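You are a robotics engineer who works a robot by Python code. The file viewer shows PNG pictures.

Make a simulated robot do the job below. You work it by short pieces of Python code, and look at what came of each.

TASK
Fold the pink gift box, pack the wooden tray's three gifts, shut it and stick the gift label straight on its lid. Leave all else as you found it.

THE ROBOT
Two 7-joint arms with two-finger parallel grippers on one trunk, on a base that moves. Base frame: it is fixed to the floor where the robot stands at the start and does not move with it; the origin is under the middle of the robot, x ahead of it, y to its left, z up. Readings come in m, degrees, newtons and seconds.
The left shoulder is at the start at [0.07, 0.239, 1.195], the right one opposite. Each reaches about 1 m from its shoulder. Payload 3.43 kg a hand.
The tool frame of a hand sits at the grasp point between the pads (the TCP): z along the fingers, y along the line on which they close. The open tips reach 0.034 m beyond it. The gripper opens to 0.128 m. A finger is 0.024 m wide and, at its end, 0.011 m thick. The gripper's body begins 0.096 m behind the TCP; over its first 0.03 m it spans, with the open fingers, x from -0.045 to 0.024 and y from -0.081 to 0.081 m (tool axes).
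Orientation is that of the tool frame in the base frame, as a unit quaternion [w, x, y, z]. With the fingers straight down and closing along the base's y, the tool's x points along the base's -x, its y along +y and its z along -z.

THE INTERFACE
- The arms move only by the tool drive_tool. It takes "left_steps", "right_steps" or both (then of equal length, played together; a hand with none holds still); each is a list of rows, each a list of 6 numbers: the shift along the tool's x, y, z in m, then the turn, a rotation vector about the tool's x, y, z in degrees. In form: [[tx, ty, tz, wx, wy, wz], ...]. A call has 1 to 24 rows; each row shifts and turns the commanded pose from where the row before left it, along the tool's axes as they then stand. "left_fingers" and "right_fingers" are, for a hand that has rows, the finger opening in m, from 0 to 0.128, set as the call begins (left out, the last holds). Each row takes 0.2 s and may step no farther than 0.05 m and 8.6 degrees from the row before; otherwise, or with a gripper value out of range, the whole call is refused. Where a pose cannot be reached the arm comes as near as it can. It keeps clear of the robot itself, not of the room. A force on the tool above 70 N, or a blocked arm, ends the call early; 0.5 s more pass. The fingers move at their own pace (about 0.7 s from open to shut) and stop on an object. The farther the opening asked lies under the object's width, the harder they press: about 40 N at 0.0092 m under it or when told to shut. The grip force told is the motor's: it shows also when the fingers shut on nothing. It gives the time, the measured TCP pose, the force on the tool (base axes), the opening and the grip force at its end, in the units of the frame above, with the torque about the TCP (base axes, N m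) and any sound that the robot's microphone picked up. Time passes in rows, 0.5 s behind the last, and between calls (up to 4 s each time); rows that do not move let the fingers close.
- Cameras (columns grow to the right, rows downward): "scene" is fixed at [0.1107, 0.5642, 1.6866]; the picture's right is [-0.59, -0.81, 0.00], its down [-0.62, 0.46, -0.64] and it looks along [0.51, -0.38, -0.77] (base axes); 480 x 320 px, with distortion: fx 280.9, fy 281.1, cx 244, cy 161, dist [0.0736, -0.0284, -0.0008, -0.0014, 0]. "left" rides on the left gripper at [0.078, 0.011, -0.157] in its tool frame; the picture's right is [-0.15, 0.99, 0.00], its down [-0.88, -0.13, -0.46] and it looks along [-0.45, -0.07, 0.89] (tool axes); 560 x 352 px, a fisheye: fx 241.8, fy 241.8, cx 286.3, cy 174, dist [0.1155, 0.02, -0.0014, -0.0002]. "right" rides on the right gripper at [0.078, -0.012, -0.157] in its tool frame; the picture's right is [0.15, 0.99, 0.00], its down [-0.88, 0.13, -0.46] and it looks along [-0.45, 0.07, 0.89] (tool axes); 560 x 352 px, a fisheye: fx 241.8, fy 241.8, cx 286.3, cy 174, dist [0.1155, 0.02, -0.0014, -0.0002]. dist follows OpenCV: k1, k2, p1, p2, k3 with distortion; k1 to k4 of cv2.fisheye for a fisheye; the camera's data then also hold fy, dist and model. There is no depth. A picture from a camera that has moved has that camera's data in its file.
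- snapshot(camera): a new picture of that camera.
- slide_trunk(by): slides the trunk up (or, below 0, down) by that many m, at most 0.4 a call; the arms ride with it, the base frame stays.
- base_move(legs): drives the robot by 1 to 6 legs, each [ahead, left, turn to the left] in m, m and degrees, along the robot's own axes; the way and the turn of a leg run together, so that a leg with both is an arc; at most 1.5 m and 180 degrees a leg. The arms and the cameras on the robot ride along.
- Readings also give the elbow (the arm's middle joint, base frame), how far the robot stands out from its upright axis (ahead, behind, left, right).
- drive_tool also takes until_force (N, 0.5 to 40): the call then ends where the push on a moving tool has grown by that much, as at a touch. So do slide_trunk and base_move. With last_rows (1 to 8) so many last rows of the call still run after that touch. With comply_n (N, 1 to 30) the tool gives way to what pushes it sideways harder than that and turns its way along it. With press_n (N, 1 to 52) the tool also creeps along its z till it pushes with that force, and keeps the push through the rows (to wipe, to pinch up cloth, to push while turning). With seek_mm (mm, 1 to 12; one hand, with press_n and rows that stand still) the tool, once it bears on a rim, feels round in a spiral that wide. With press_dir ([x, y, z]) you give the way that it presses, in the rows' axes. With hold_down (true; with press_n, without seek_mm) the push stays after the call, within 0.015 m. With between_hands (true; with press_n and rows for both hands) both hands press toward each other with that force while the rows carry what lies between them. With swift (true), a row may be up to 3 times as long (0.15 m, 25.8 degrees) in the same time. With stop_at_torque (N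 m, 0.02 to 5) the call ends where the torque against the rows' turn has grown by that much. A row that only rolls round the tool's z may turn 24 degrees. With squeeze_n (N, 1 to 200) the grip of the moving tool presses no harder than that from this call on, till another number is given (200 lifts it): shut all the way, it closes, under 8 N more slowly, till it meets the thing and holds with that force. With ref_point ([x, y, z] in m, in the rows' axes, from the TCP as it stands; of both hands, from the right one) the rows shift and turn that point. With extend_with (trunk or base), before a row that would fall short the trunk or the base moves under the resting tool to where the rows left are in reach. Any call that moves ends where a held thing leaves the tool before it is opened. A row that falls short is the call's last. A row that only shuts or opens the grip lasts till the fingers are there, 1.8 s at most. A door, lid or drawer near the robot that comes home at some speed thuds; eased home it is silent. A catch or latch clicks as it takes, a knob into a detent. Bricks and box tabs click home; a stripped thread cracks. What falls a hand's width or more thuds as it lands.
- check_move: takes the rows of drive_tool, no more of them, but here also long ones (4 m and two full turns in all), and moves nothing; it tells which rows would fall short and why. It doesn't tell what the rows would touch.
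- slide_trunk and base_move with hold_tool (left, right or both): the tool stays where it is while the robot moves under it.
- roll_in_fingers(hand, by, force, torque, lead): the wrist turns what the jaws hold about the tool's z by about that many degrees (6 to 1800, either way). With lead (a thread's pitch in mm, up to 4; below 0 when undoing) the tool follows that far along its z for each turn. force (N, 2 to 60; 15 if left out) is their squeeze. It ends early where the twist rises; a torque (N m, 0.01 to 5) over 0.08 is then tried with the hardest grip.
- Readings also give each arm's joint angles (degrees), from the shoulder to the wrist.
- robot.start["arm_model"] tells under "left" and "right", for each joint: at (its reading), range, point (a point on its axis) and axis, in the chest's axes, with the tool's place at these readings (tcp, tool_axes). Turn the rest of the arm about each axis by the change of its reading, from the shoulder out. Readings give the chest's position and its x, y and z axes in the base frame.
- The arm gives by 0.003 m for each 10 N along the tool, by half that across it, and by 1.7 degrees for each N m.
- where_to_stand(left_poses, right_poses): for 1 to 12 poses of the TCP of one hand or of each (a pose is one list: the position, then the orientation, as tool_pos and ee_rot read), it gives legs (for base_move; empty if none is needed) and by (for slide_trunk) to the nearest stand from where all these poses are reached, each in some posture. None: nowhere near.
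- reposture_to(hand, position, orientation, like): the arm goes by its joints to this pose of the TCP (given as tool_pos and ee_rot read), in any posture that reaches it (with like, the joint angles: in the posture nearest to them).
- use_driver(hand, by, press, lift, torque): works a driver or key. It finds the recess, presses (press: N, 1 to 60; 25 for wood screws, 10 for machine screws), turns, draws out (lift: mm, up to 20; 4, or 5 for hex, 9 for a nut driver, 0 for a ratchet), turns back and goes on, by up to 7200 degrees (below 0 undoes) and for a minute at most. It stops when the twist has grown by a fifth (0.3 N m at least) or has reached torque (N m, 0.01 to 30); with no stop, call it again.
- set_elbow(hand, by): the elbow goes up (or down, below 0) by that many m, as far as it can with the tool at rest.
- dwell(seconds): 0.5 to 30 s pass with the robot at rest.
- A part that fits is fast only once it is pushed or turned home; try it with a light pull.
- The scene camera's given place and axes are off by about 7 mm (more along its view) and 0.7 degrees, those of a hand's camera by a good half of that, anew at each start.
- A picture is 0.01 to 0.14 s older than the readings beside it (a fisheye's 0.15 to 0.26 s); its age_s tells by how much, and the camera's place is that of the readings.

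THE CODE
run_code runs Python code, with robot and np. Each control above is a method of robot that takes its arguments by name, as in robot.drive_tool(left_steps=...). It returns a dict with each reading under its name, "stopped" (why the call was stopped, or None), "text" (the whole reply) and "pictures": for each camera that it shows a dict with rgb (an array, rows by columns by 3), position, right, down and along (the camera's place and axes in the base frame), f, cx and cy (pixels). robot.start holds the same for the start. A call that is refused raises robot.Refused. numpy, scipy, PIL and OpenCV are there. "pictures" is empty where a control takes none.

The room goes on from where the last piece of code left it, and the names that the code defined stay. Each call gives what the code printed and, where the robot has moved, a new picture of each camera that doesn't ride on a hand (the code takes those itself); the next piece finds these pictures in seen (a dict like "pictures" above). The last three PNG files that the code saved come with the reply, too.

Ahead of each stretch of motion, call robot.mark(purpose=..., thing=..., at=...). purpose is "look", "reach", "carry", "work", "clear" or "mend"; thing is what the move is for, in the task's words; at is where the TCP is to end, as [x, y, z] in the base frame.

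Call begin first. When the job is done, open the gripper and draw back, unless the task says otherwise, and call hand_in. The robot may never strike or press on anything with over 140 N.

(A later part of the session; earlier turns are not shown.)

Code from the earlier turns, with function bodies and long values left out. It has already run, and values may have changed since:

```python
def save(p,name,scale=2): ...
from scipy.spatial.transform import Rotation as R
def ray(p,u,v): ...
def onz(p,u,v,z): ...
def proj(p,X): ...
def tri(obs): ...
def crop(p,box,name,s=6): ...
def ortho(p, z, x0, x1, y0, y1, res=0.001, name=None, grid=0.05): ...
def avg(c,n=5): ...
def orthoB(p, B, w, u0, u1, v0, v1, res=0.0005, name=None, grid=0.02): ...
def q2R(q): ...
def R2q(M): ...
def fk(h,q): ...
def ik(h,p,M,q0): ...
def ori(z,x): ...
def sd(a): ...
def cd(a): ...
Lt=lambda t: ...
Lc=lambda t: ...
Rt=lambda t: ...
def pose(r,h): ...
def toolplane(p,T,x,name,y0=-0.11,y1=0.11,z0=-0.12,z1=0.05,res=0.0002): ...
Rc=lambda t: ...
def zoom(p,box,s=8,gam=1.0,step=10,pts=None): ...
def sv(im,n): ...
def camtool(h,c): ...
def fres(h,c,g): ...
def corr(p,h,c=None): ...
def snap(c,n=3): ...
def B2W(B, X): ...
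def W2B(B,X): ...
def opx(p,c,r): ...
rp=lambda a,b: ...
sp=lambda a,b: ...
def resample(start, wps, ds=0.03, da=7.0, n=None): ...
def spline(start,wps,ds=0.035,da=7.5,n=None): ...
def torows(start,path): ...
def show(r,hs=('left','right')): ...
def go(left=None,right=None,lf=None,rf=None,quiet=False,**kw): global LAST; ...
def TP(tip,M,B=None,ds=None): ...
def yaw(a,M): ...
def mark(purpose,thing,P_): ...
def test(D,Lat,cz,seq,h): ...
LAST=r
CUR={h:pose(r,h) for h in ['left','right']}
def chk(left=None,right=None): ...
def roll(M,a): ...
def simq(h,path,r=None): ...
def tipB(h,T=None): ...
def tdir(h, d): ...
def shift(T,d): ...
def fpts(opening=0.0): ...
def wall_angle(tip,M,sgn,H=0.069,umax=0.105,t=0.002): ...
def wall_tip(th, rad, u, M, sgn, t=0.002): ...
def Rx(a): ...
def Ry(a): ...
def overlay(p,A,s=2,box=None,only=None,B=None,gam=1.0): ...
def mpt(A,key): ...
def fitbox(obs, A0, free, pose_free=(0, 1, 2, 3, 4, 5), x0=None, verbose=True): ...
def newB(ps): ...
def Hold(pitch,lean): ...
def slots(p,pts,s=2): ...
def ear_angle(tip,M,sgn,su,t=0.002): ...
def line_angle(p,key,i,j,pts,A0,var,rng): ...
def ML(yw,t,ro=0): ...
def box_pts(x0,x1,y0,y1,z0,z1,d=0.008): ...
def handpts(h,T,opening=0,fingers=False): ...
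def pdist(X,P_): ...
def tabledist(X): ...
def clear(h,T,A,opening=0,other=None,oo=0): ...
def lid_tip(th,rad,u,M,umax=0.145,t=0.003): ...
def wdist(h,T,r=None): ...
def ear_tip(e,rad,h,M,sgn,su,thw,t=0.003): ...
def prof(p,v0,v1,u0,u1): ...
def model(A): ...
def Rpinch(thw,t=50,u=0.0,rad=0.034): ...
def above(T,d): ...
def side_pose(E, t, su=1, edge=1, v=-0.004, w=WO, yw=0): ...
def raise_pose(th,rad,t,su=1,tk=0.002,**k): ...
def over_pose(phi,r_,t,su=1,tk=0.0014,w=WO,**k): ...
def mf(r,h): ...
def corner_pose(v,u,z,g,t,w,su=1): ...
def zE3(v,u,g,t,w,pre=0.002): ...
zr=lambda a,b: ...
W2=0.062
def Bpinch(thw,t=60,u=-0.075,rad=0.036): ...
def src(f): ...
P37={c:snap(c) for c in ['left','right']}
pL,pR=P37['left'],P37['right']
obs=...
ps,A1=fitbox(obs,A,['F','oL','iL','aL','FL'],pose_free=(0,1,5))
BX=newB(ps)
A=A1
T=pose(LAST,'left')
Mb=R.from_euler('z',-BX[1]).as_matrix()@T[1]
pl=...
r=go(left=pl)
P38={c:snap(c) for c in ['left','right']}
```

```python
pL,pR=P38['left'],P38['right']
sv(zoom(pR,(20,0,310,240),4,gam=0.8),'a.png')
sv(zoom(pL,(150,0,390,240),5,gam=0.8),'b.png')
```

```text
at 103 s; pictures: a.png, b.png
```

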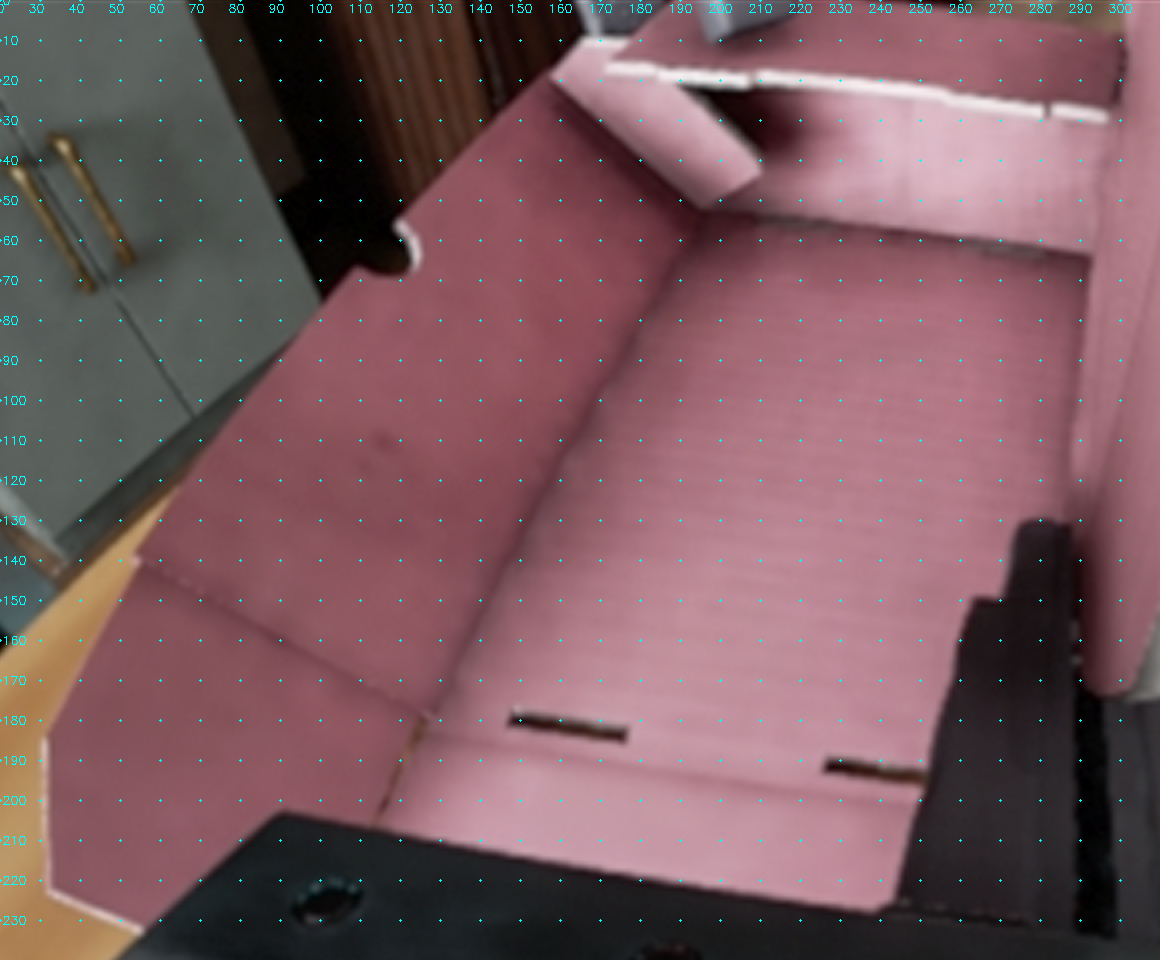

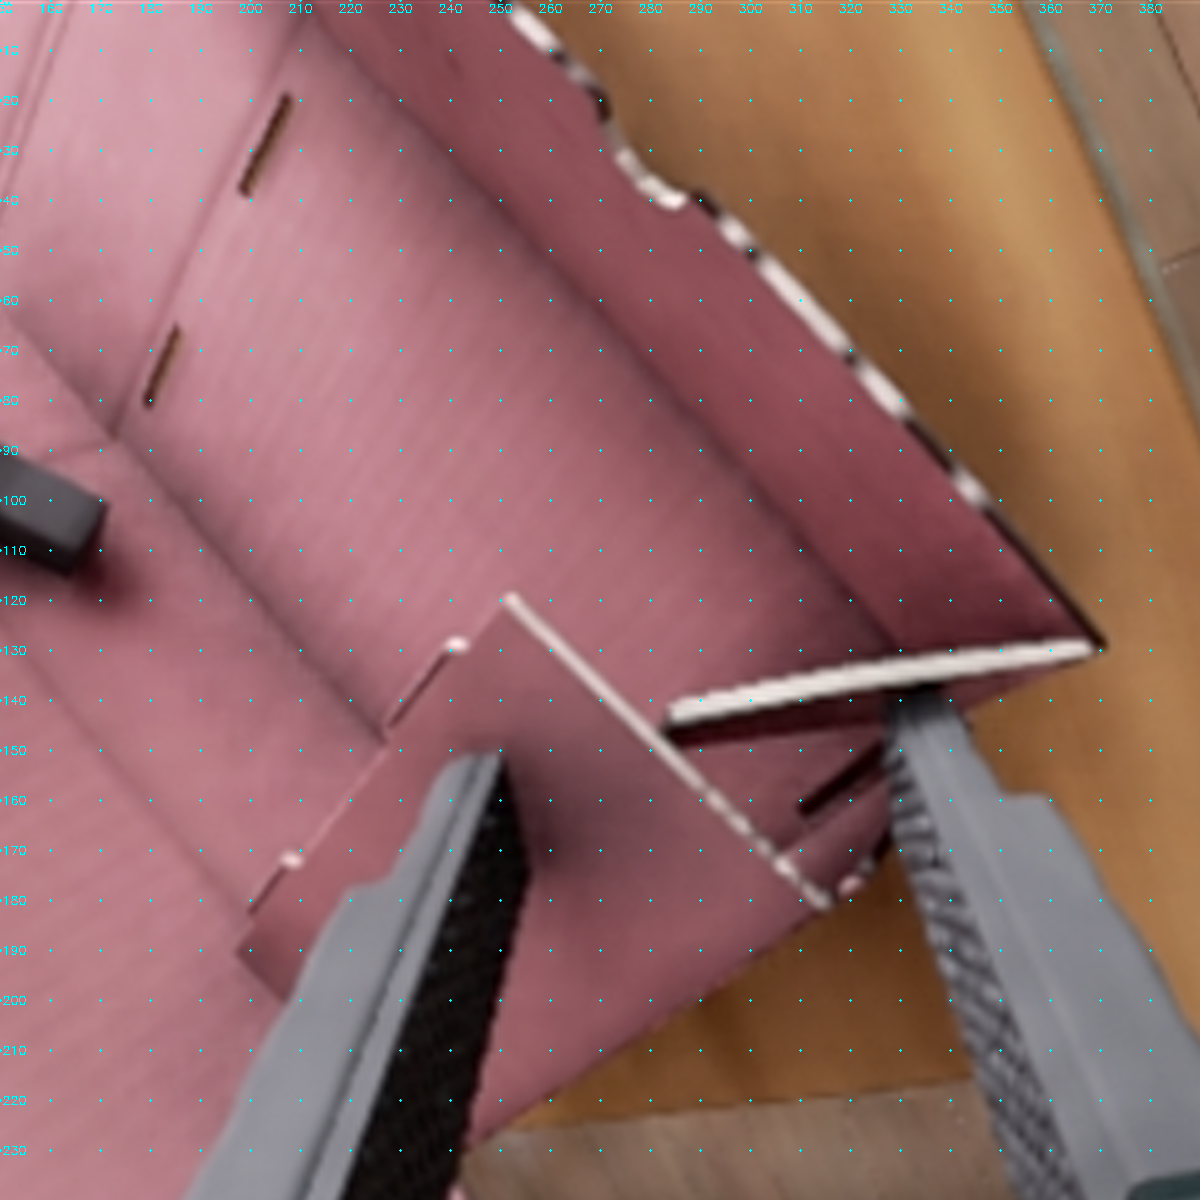

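```python
obs=[(pR,(-.0505,-.1005,0),147,179.8),(pR,(-.0225,-.1005,0),176.7,184),(pR,(.0225,-.1005,0),226,191.3),
 (pR,(.0225,.1005,0),259.5,61.5),(pR,(.0505,.1005,0),280.5,63.5),
 (pL,(-.0505,-.1005,0),207.6,19),(pL,(-.0225,-.1005,0),198.6,38.8),(pL,(.0225,-.1005,0),185.5,65),(pL,(.0505,-.1005,0),179.4,81.3),(pL,(-.0225,.1005,0),310,162.3),
 (pL,('F',2),370,129),(pR,('F',3),53.5,139.5),(pR,('FR',3),30.5,184),(pR,('FR',2),32,223),(pR,('F',2),157,19),
 (pL,('iL',3),252,119.5),(pR,('iL',3),171.5,16.7),(pR,('iL',2),296.5,29.5),(pL,('iL',0),315,180.5),(pR,('iL',1),301,11),(pL,('iL',2),197,190.5),
 (pR,('FL',1),210,43),(pL,('FL',3),283.5,143),(pR,('FL',3),166,10)]
A.update(F=52,FL=130,oL=78)
ps,A1=fitbox(obs,A,['F','oL','iL','aL','FL'],pose_free=(0,1,5))
BX=newB(ps); A=A1
T=pose(LAST,'left'); Mb=R.from_euler('z',-BX[1]).as_matrix()@T[1]
print(tipB('left',T)+Mb[:,1]*W2/2, tipB('left',T)-Mb[:,1]*W2/2)
print(model(A)['FL'].round(4), model(A)['iL'].round(4), model(A)['oL'].round(4))
sv(overlay(pL,A,5,box=(150,0,390,240)),'b.png')
```

```text
pose [ 0.6  2.6  0.   0.   0.  -1.2] {'F': 46.5, 'oL': 87.5, 'iL': 88.0, 'aL': 23.5, 'FL': 122.6} res [ 0.1 -0.1 -0.2  0.2  0.9  0.2  0.8  0.7  0.2  1.6  2.3  0.   1.7 -0.5
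  1.8  0.8  1.1 -0.3  0.6 -0.6 -1.5 -0.3  0.9 -0.6  0.2  2.  -1.3  0.
  0.6 -0.3  0.4 -0.6 -0.1 -0.6  0.8 -0.3  0.5 -0.5  0.6 -0.6  0.3 -0.8
  3.3 -0.  32.  -6.8  1.6  0.3]
[-0.0770855   0.10038036  0.0522749 ] [-0.03379916  0.0662772   0.08068735]
[[-0.0706  0.1036  0.0009]
 [-0.0311  0.0689  0.0383]
 [-0.0655  0.0689  0.0746]
 [-0.0881  0.0815  0.0697]
 [-0.1153  0.1036  0.0481]] [[-0.066   0.1076  0.0757]
 [ 0.066   0.1076  0.0757]
 [ 0.063   0.0393  0.0812]
 [-0.063   0.0393  0.0812]] [[-0.069   0.107  -0.0012]
 [ 0.069   0.107  -0.0012]
 [ 0.069   0.1101  0.0692]
 [-0.069   0.1101  0.0692]]
at 103 s; pictures: b.png
```

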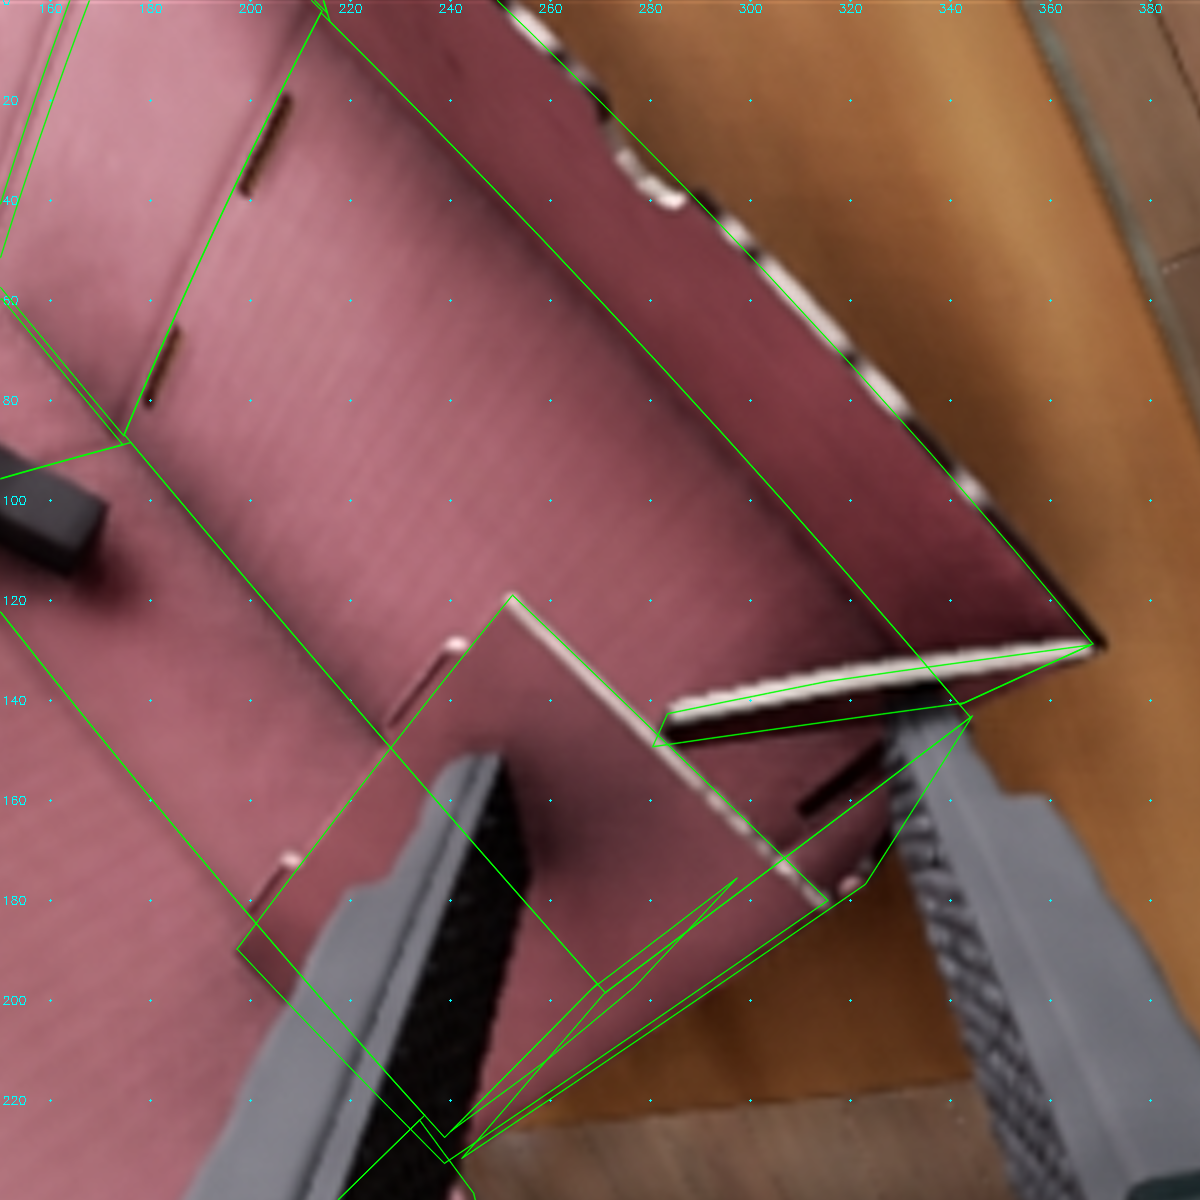

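```python
pl=[corner_pose(v,u,z,g,t,W2) for v,u,z,g,t in [(-0.0755,0.1025,0.058,50,28),(-0.073,0.108,0.060,47,28),(-0.071,0.1135,0.060,44,28),(-0.070,0.118,0.059,42,28)]]
mark('mend','pink gift box: front wall',pl[-1])
r=go(left=pl)
show(r,['right'])
A.update(F=62,FL=98,oL=84,iL=82,aL=23)
P39={c:snap(c) for c in ['left','right']}
pL,pR=P39['left'],P39['right']
sv(zoom(pR,(20,0,310,240),4,gam=0.8),'a.png')
sv(zoom(pL,(150,0,390,240),5,gam=0.8),'b.png')
```

```text
t 104.0 stopped: None
left tip(v,u,w) [-50.9  98.3  75. ] z [ 0.31 -0.35 -0.88] F [-1.2 -1.5  4.1] M [-0.16 -0.05 -0.05] w 0.0619 1.5 q [ 61.  37. -68. 126.  60. -82. 120.] err [0.8 0.7 1.4] 0.4
  | left joints allow a turn about the tool's z of: [340.0, -80.0]
t 104.0 stopped: None
right tip(v,u,w) [ 67.5 -70.1  36.1] z [ 0.02  0.87 -0.5 ] F [2.3 1.4 0.6] M [-0.03  0.02 -0.62] w 0.0027 39.6 q [ 52.  45. -62.  86. -61.  54. -71.] err [ 0.7  0.2 -0.8] 1.3
  | left joints allow a turn about the tool's z of: [340.0, -80.0]
at 104 s; pictures: scene, a.png, b.png
```

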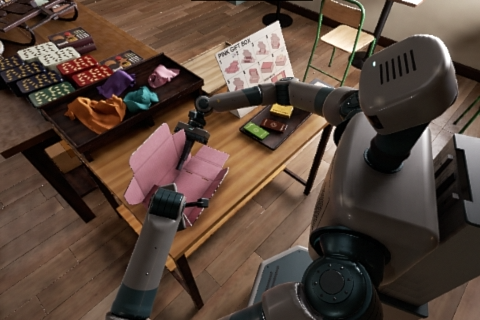

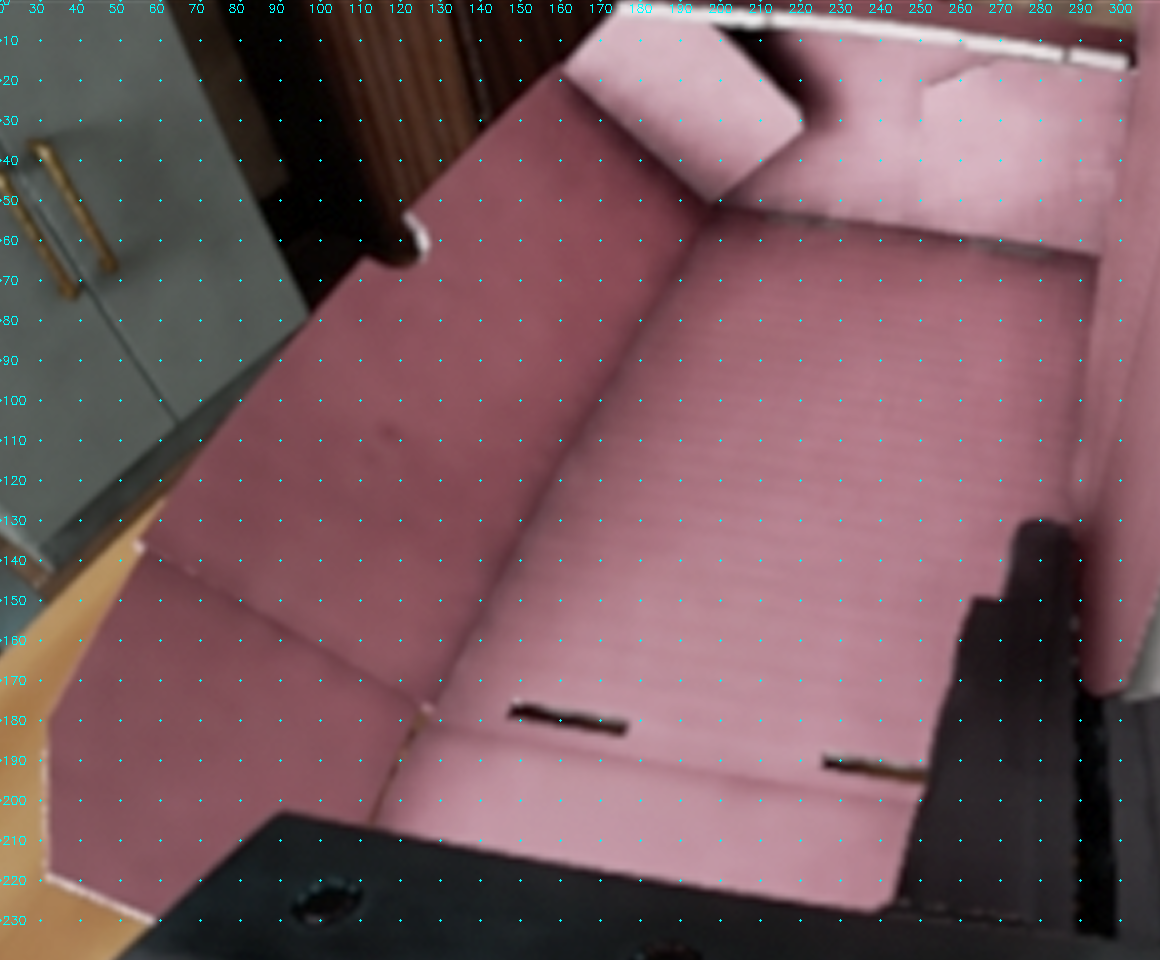

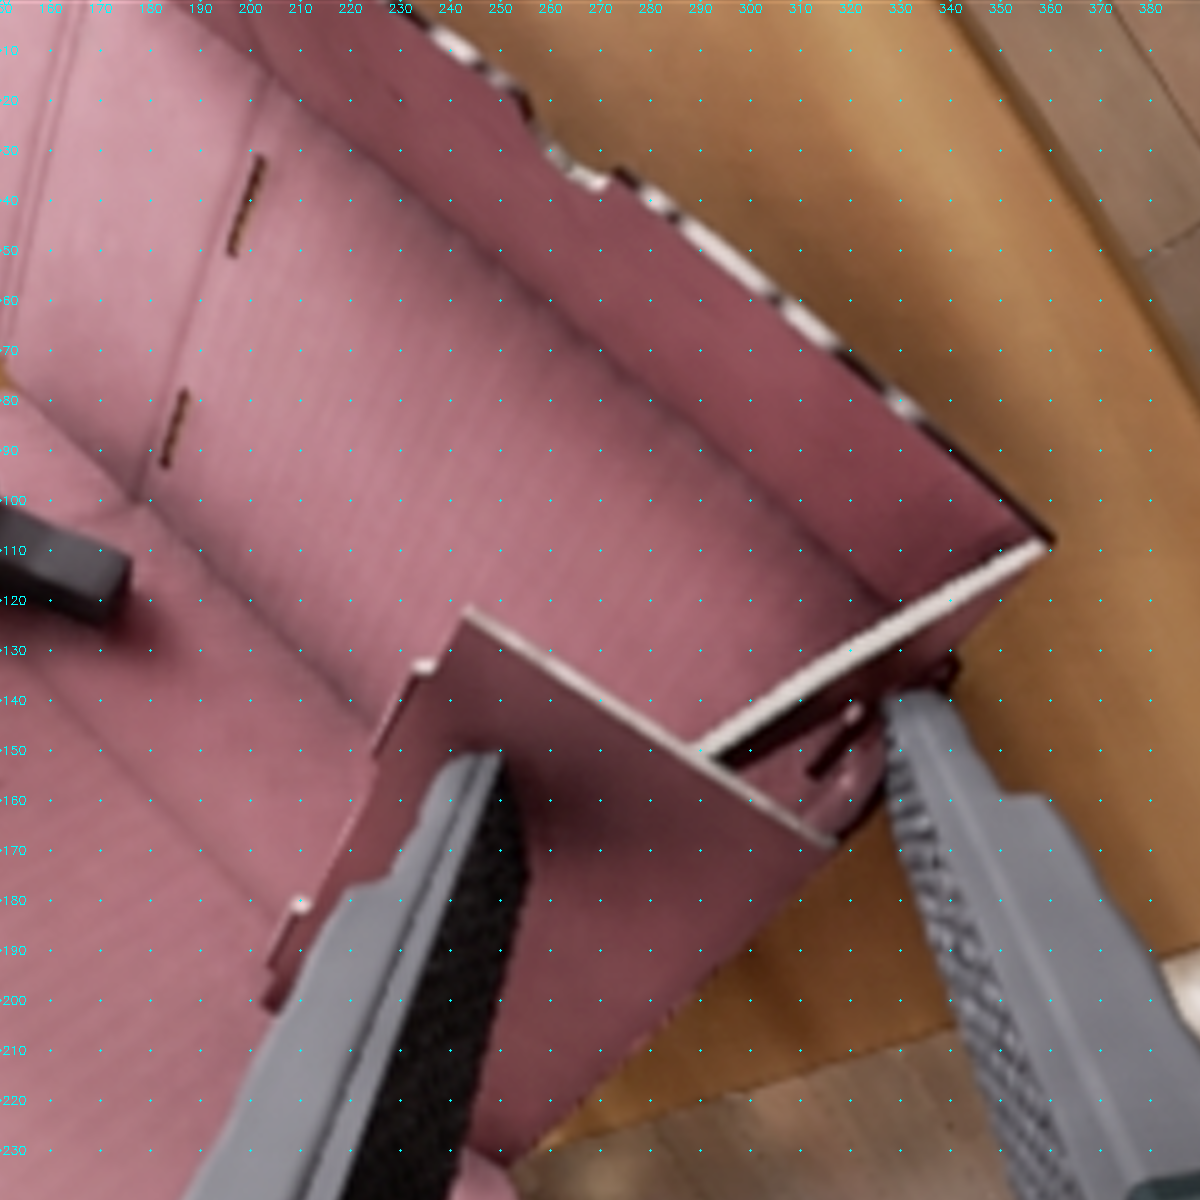

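```python
obs=[(pR,(-.0505,-.1005,0),147,177.5),(pR,(-.0225,-.1005,0),176.7,182.2),(pR,(.0225,-.1005,0),225.7,190.3),
 (pR,(.0225,.1005,0),262,61.5),(pR,(.0505,.1005,0),282.5,63.7),
 (pL,(-.0505,-.1005,0),202.3,31),(pL,(-.0225,-.1005,0),196,51.3),(pL,(.0225,-.1005,0),187,77.6),(pL,(.0505,-.1005,0),182.6,93.8),(pL,(-.0225,.1005,0),312,155.7),
 (pL,('F',2),359.7,108),(pR,('F',3),54.5,136),(pR,('FR',3),31.5,180),(pR,('FR',2),31.5,219),(pR,('F',2),160.5,16),
 (pL,('iL',3),243.3,121.5),(pR,('iL',3),174.5,2),(pR,('iL',2),302,15),(pL,('iL',0),316.7,169),(pL,('iL',2),202.5,201),
 (pR,('FL',1),221,32),(pL,('FL',3),316,133)]
A.update(F=47,FL=105,oL=84)
ps,A1=fitbox(obs,A,['F','oL','iL','aL','FL'],pose_free=(0,1,5))
BX=newB(ps); A=A1
T=pose(LAST,'left'); Mb=R.from_euler('z',-BX[1]).as_matrix()@T[1]
print(tipB('left',T)+Mb[:,1]*W2/2, tipB('left',T)-Mb[:,1]*W2/2)
print(model(A)['FL'].round(4), model(A)['iL'].round(4), model(A)['oL'].round(4))
sv(overlay(pL,A,10,box=(260,100,370,190),gam=0.8),'b.png')
sv(zoom(snap('left',8),(270,130,330,180),18,gam=0.7),'a.png')
sv(zoom(snap('scene',8),(160,180,220,240),16,gam=0.7),'c.png')
```

```text
pose [ 2.   3.5  0.   0.   0.  -1.6] {'F': 45.1, 'oL': 84.1, 'iL': 82.9, 'aL': 17.0, 'FL': 106.5} res [-0.3 -1.  -0.7 -0.7  0.7 -0.7  0.6 -0.5  0.5  0.4  0.8  1.4  0.6  0.3
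  0.9  1.6  0.7  0.8 -0.2 -0.8 -1.5 -1.7 -0.2 -1.2 -1.8  1.2 -2.5 -1.1
 -0.7  0.8  0.2  0.   0.7 -0.9  0.   0.5 -0.6 -0.2  0.3 -0.   1.8 -1.6
 -3.1 -0.5]
[-0.07453789  0.11300642  0.06041341] [-0.03649445  0.07368943  0.08958311]
[[-0.0706  0.1036  0.0009]
 [-0.0268  0.0852  0.0445]
 [-0.0621  0.0852  0.0799]
 [-0.0865  0.0919  0.0725]
 [-0.1165  0.1036  0.0469]] [[-0.066   0.1128  0.0758]
 [ 0.066   0.1128  0.0758]
 [ 0.063   0.0461  0.0911]
 [-0.063   0.0461  0.0911]] [[-0.069   0.107  -0.0012]
 [ 0.069   0.107  -0.0012]
 [ 0.069   0.1142  0.0689]
 [-0.069   0.1142  0.0689]]
at 104 s; pictures: b.png, a.png, c.png
```

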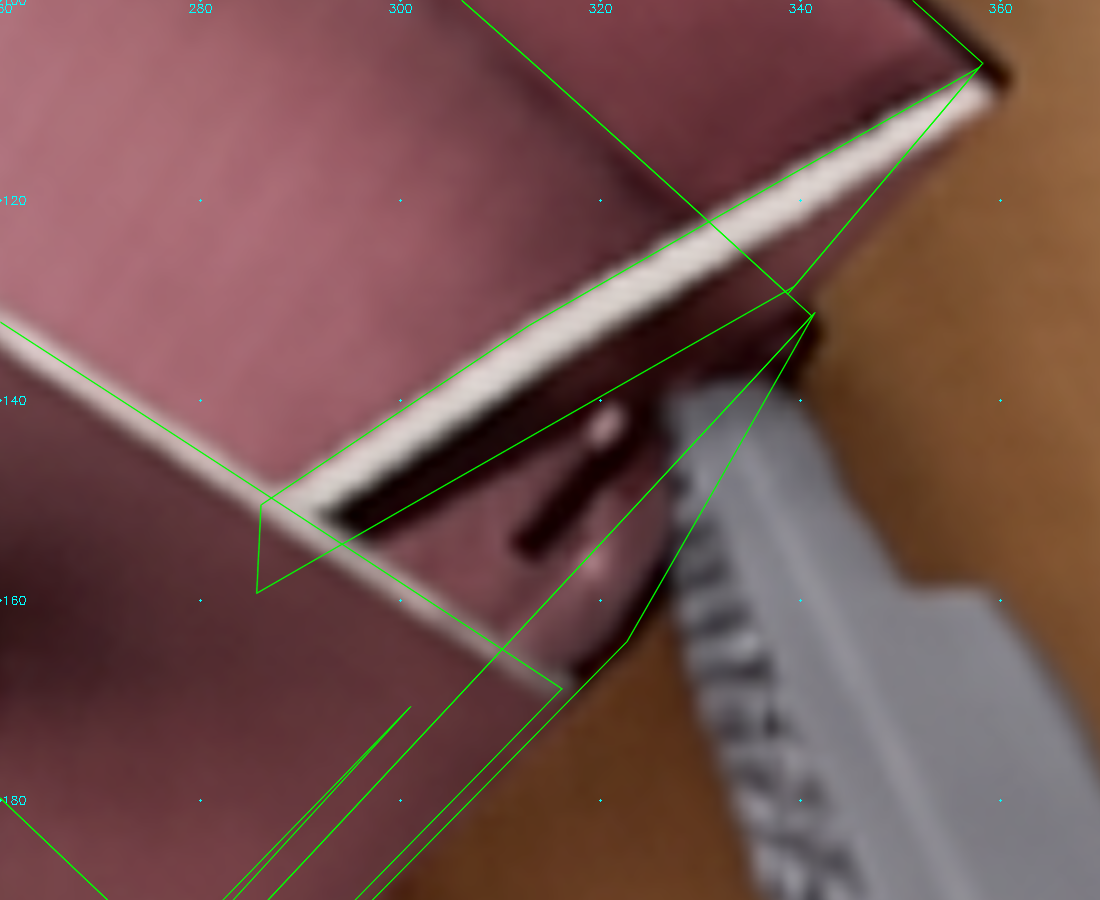

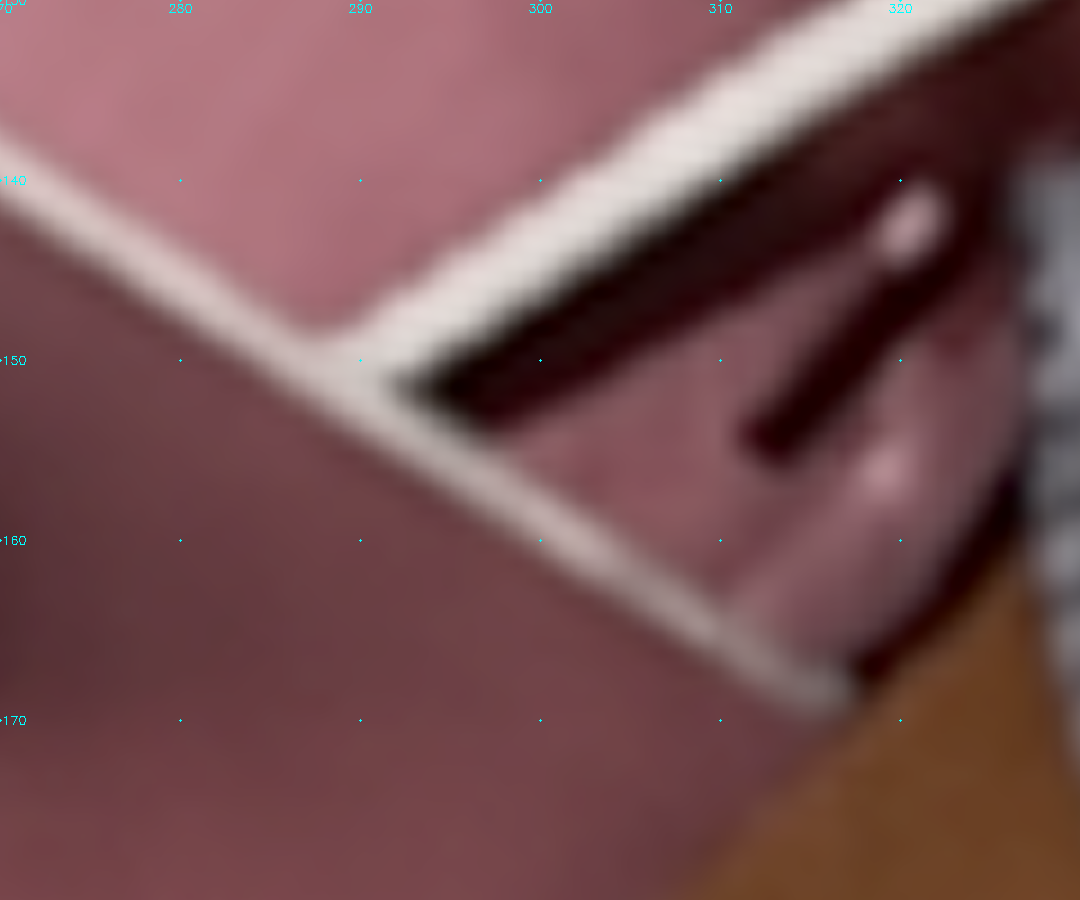

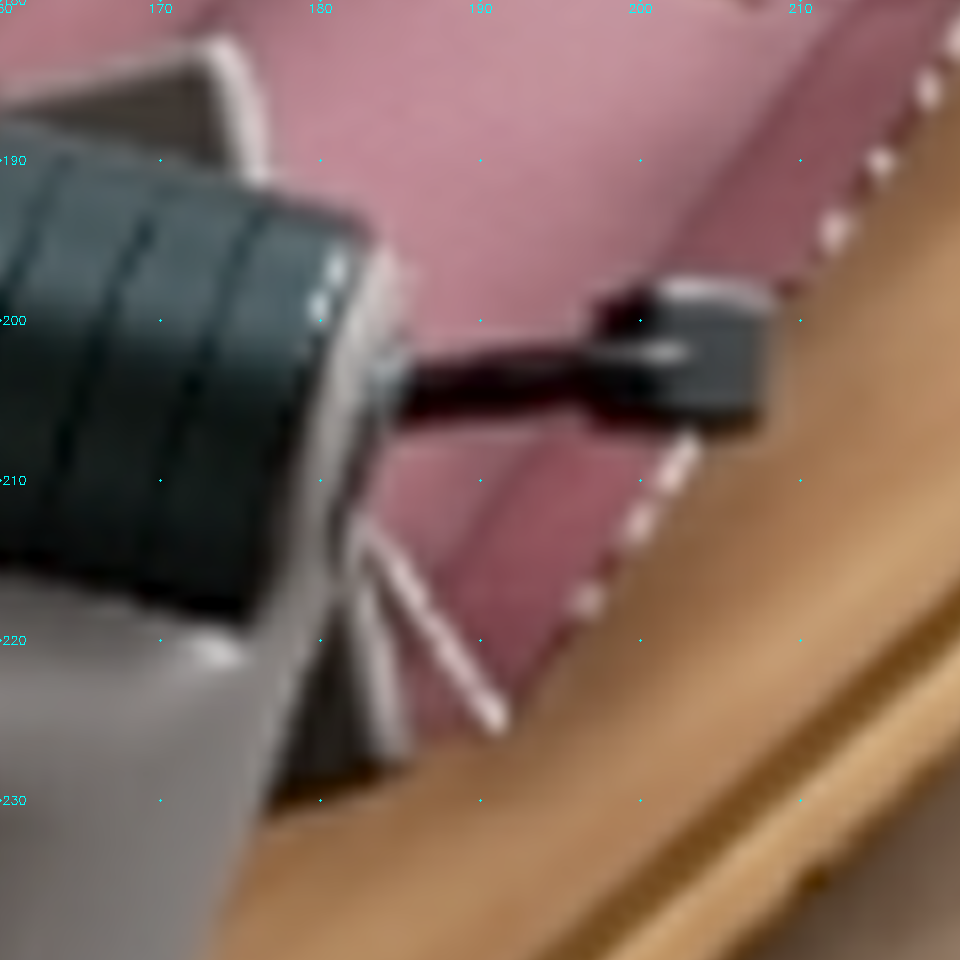

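```python
def e2_pose(E2,g,t,w,su=1):
    M=yaw(g*su,Lt(t) if su>0 else Rt(t)); y=M[:,1]*su
    return TP(np.array([E2[0],E2[1]*su,E2[2]])+y*w/2,M)
W3=0.092
pl=[e2_pose(E,g,t,W3) for E,g,t in [((-0.037,0.074,0.0915),46,29),((-0.043,0.075,0.092),52,31),((-0.051,0.076,0.092),59,33),((-0.055,0.075,0.092),66,34),((-0.055,0.074,0.092),72,34)]]
for p in pl: print(np.round(tipB('left',p)*1000),clear('left',p,A,W3,CUR['right'],0.003))
chk(left=pl); simq('left',pl)
```

```text
[-66. 102.  69.] body: wL 93 tuck 102 lid 103 | fing: iL 4 FL 19 F 19 | hands 162
[-74.  99.  68.] body: wL 107 tuck 118 lid 118 | fing: iL 5 F 10 FL 10 | hands 166
[-84.  96.  67.] body: FL 125 wL 125 iL 126 | fing: iL 5 F 8 FL 8 | hands 171
[-90.  91.  66.] body: FL 126 F 128 iL 129 | fing: iL 4 F 10 FL 10 | hands 172
[-91.  86.  66.] body: FL 126 F 128 iL 130 | fing: iL 4 F 11 FL 11 | hands 170
every row is in reach
2 [ 55.  36. -67. 136.  44. -89. 139.] 0.0 elb [-0.27  0.49  0.19]
4 [  53.   30.  -69.  138.   35. -101.  154.] 0.0 elb [-0.25  0.45  0.17]
at 104 s; pictures: scene
```

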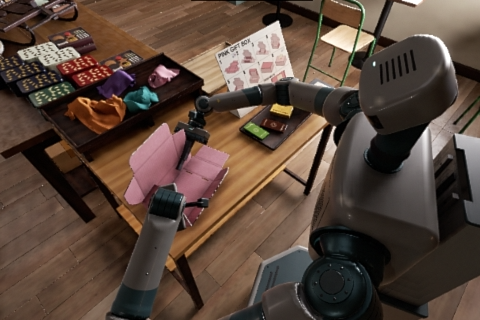

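```python
pl=[e2_pose(E,g,t,W3) for E,g,t in [((-0.037,0.074,0.0905),46,29),((-0.043,0.075,0.091),52,31),((-0.051,0.076,0.091),59,33),((-0.055,0.075,0.091),66,34),((-0.055,0.074,0.091),72,34)]]
mark('mend','pink gift box: front wall',pl[-1])
r=go(left=pl,lf=W3)
show(r,['right'])
P40={c:snap(c) for c in ['left','right']}
pL,pR=P40['left'],P40['right']
sv(overlay(pR,A,4,box=(20,0,310,240),gam=0.8),'a.png')
sv(overlay(pL,A,4,box=(150,0,420,250),gam=0.8),'b.png')
```

```text
t 105.6 stopped: None
left tip(v,u,w) [-91.2  87.3  64.7] z [ 0.53 -0.17 -0.83] F [0.5 0.2 1.7] M [-0.1  -0.08 -0.02] w 0.0921 0.7 q [  54.   30.  -70.  139.   35. -101.  155.] err [ 0.2  1.4 -0.5] 0.4
  | left joints allow a turn about the tool's z of: [360.0, -40.0]
t 105.6 stopped: None
right tip(v,u,w) [ 66.9 -71.9  37. ] z [-0.03  0.87 -0.5 ] F [-0.4  0.7  0.1] M [ 0.19  0.11 -0.01] w 0.0029 39.7 q [ 52.  45. -62.  84. -60.  56. -72.] err [ 0.7 -0.   0. ] 0.2
  | left joints allow a turn about the tool's z of: [360.0, -40.0]
at 106 s; pictures: scene, a.png, b.png
```

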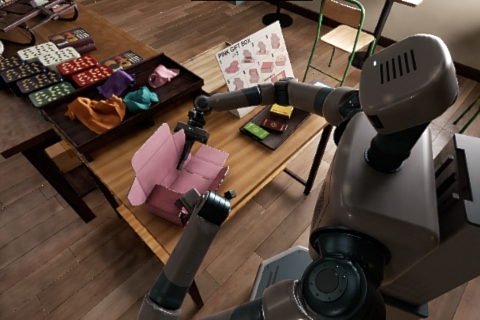

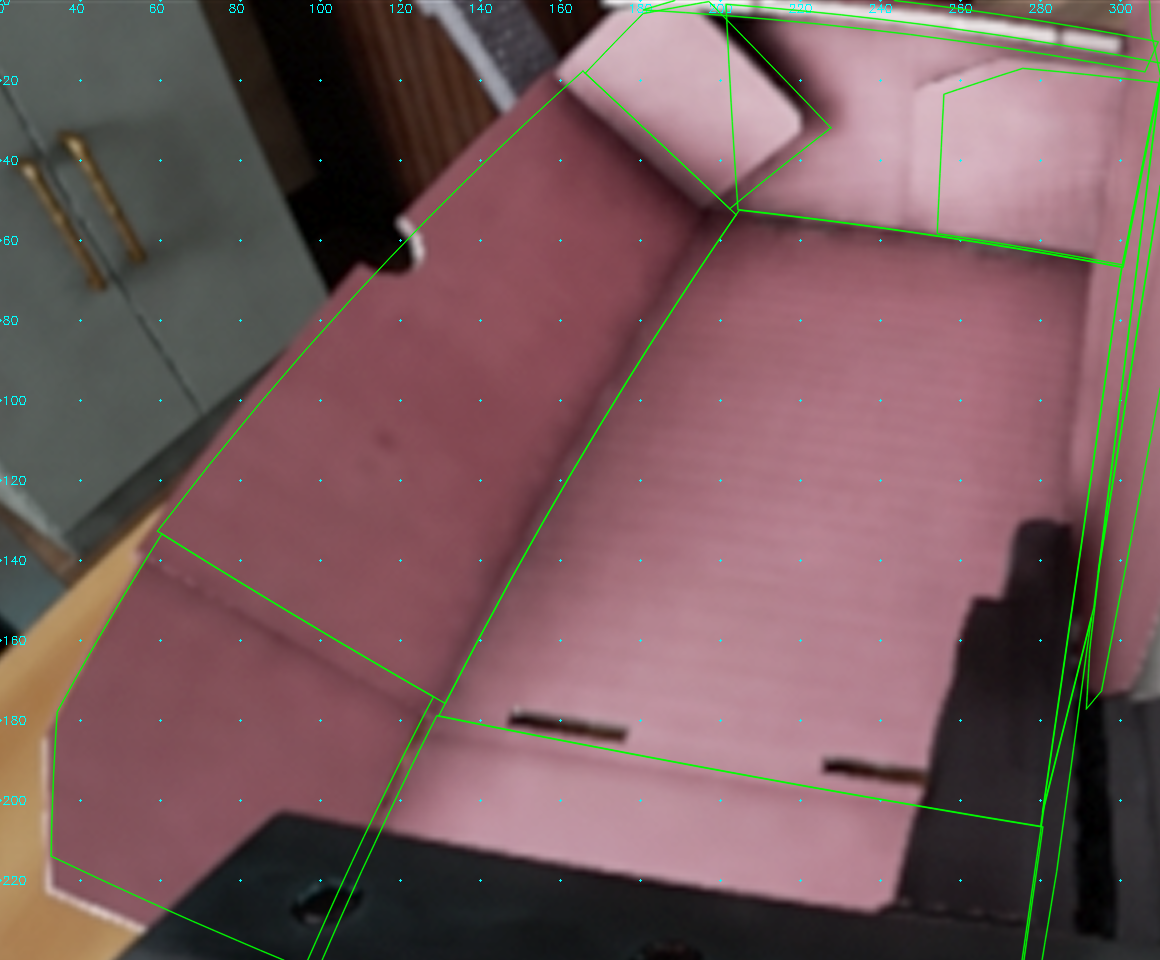

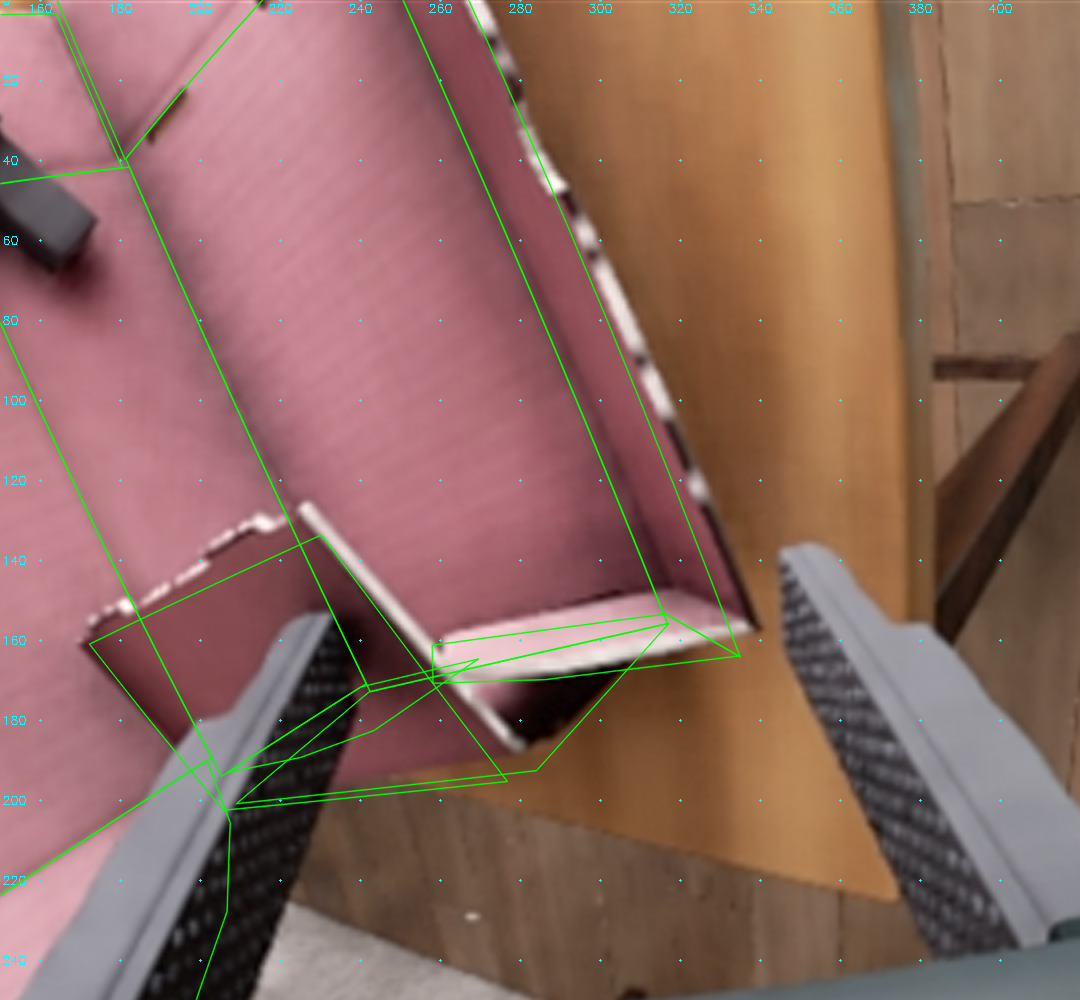

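```python
obs=[(pR,(-.0505,-.1005,0),147,179.3),(pR,(-.0225,-.1005,0),176.7,183.5),(pR,(.0225,-.1005,0),225.7,191),
 (pR,(.0225,.1005,0),259.5,61.5),(pR,(.0505,.1005,0),280.5,63.5),
 (pL,(.0225,-.1005,0),196,22.5),(pL,(.0505,-.1005,0),187,35),
 (pL,('F',2),338,156.5),(pR,('F',3),54,138),(pR,('FR',3),31,183),(pR,('FR',2),31.5,222),(pR,('F',2),158.5,18.5),
 (pL,('iL',3),226,126),(pR,('iL',3),170.5,0.5),(pR,('iL',2),300,11.5),(pL,('iL',0),280.5,187),(pL,('iL',2),170,161),
 (pR,('FL',1),220.5,32)]
ps,A1=fitbox(obs,A,['F','oL','iL','aL','FL'],pose_free=(0,1,5))
BX=newB(ps); A=A1
def E23(h='left',w=None,T=None):
    T=T or CUR[h]; Mb=R.from_euler('z',-BX[1]).as_matrix()@T[1]; c=tipB(h,T)
    return c-Mb[:,1]*w/2,c+Mb[:,1]*w/2,np.degrees(np.arctan2(-Mb[0,1],Mb[1,1])),np.degrees(np.arccos(-Mb[2,2]))
print(E23('left',W3)); print(model(A)['FL'].round(4), model(A)['iL'].round(4))
```

```text
pose [-5.  -2.   0.   0.   0.   2.3] {'F': 47.4, 'oL': 88.1, 'iL': 74.8, 'aL': 0.0, 'FL': 105.2} res [-0.1 -0.2 -0.4  0.1  1.  -0.2  0.8  0.5  0.1  1.4  1.8  2.   1.3  1.6
  0.6 -0.4  0.4 -0.4 -0.7  1.8 -1.3 -0.1 -0.4 -0.4  0.6 -0.   0.4 -1.5
 -0.1  0.2 -0.2 -0.3  0.  -0.4  1.7  0.9]
(array([-0.04692107,  0.07799079,  0.091     ]), array([-0.11844906,  0.10446874,  0.03955425]), np.float64(69.6866548512235), np.float64(33.999999999999986))
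[[-0.0705  0.1036  0.001 ]
 [-0.0247  0.0867  0.0431]
 [-0.0586  0.0867  0.0799]
 [-0.0834  0.0929  0.0734]
 [-0.1145  0.1036  0.0488]] [[-0.066   0.1096  0.0762]
 [ 0.066   0.1096  0.0762]
 [ 0.063   0.0441  0.0964]
 [-0.063   0.0441  0.0964]]
at 106 s; pictures: none, as the robot has not moved
```

```python
pl=[corner_pose(v,u,0.040,g,t,W3) for v,u,g,t in [(-0.111,0.1015,69,34),(-0.102,0.100,67,34),(-0.093,0.100,65,34),(-0.084,0.101,63,34),(-0.076,0.102,61,33),(-0.0708,0.1025,60,32)]]
mark('mend','pink gift box: front wall',pl[-1])
r=go(left=pl)
show(r,['right'])
A.update(F=88,FL=92,oL=90,iL=78,aL=5)
P41={c:snap(c) for c in ['left','right']}
pL,pR=P41['left'],P41['right']
sv(overlay(pR,A,4,box=(20,0,310,240),gam=0.8),'a.png')
sv(overlay(pL,A,4,box=(150,0,420,250),gam=0.8),'b.png')
```

```text
t 107.4 stopped: None
left tip(v,u,w) [-41.2  85.1  64.8] z [ 0.45 -0.26 -0.85] F [-10.6   6.6   4.5] M [-0.04  0.15  0.05] w 0.0928 3.8 q [ 57.  32. -68. 130.  44. -90. 142.] err [-3.9  2.   0.6] 0.8
  | left joints allow a turn about the tool's z of: [360.0, -70.0]
t 107.4 stopped: None
right tip(v,u,w) [ 75.5 -76.7  37. ] z [ 0.05  0.86 -0.5 ] F [ 9.9 -7.  -3. ] M [ 0.01 -0.17 -1.25] w 0.0027 39.9 q [ 52.  46. -62.  86. -61.  53. -70.] err [ 5.6 -3.9  0.2] 2.8
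  | left joints allow a turn about the tool's z of: [360.0, -70.0]
at 107 s; pictures: scene, a.png, b.png
```

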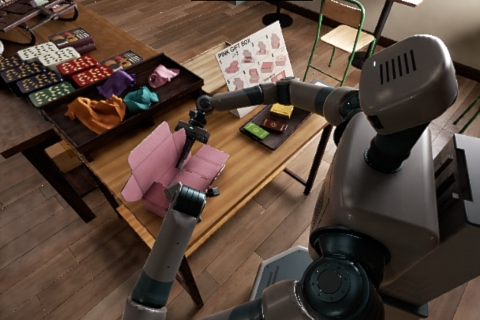

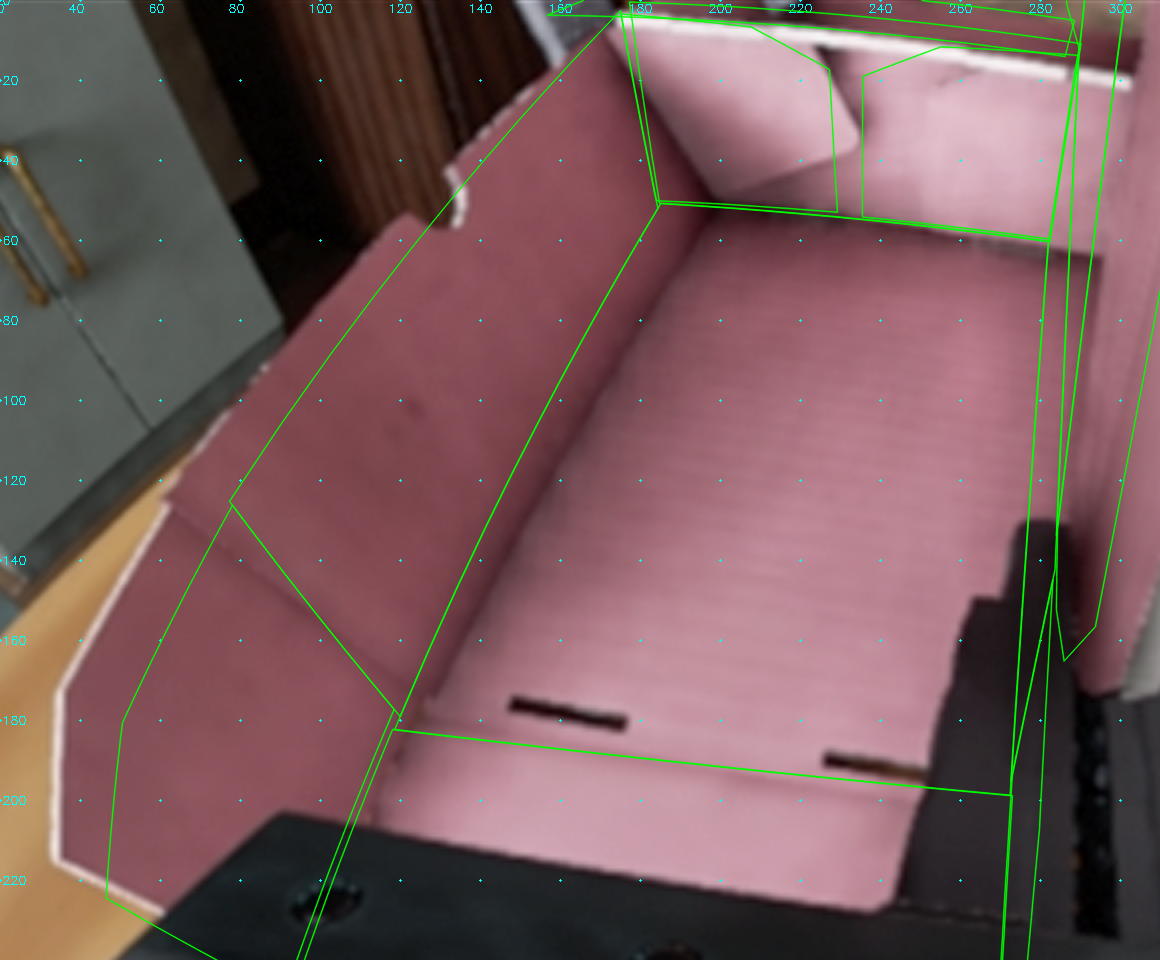

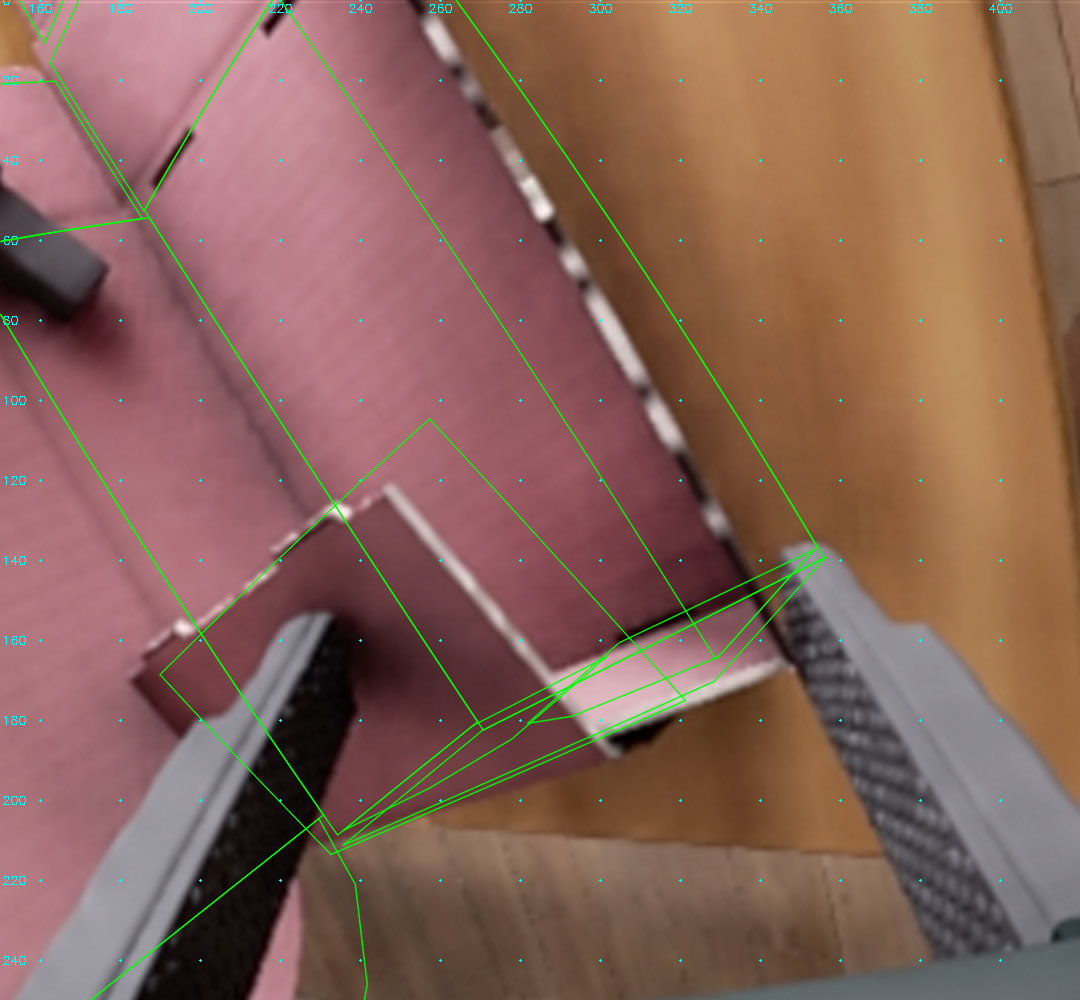

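```python
pl=[corner_pose(v,u,0.040,g,t,W3) for v,u,g,t in [(-0.074,0.103,61,36),(-0.073,0.103,61,40),(-0.0712,0.1025,61,42)]]
chk(left=pl)
mark('mend','pink gift box: front wall',pl[-1])
r=go(left=pl)
show(r,['right'])
A.update(F=88,FL=92,oL=90,iL=68,aL=5)
P42={c:snap(c) for c in ['left','right']}
pL,pR=P42['left'],P42['right']
sv(overlay(pR,A,4,box=(20,0,310,240),gam=0.8),'a.png')
sv(overlay(pL,A,4,box=(150,0,420,250),gam=0.8),'b.png')
```

```text
every row is in reach
t 108.6 stopped: None
left tip(v,u,w) [-41.3  86.8  68.9] z [ 0.58 -0.32 -0.75] F [-2.7  0.9 -0.1] M [0.04 0.14 0.03] w 0.092 0.9 q [ 52.  35. -68. 135.  32. -86. 144.] err [ 0.2  0.7 -1.6] 0.7
  | left joints allow a turn about the tool's z of: [360.0, -90.0]
t 108.6 stopped: None
right tip(v,u,w) [ 69.  -72.3  35.9] z [ 0.01  0.87 -0.5 ] F [ 2.7 -0.1 -0.1] M [ 0.06  0.05 -0.3 ] w 0.0024 40.0 q [ 52.  45. -62.  85. -60.  55. -71.] err [ 0.4  0.3 -1. ] 0.5
  | left joints allow a turn about the tool's z of: [360.0, -90.0]
at 109 s; pictures: scene, a.png, b.png
```

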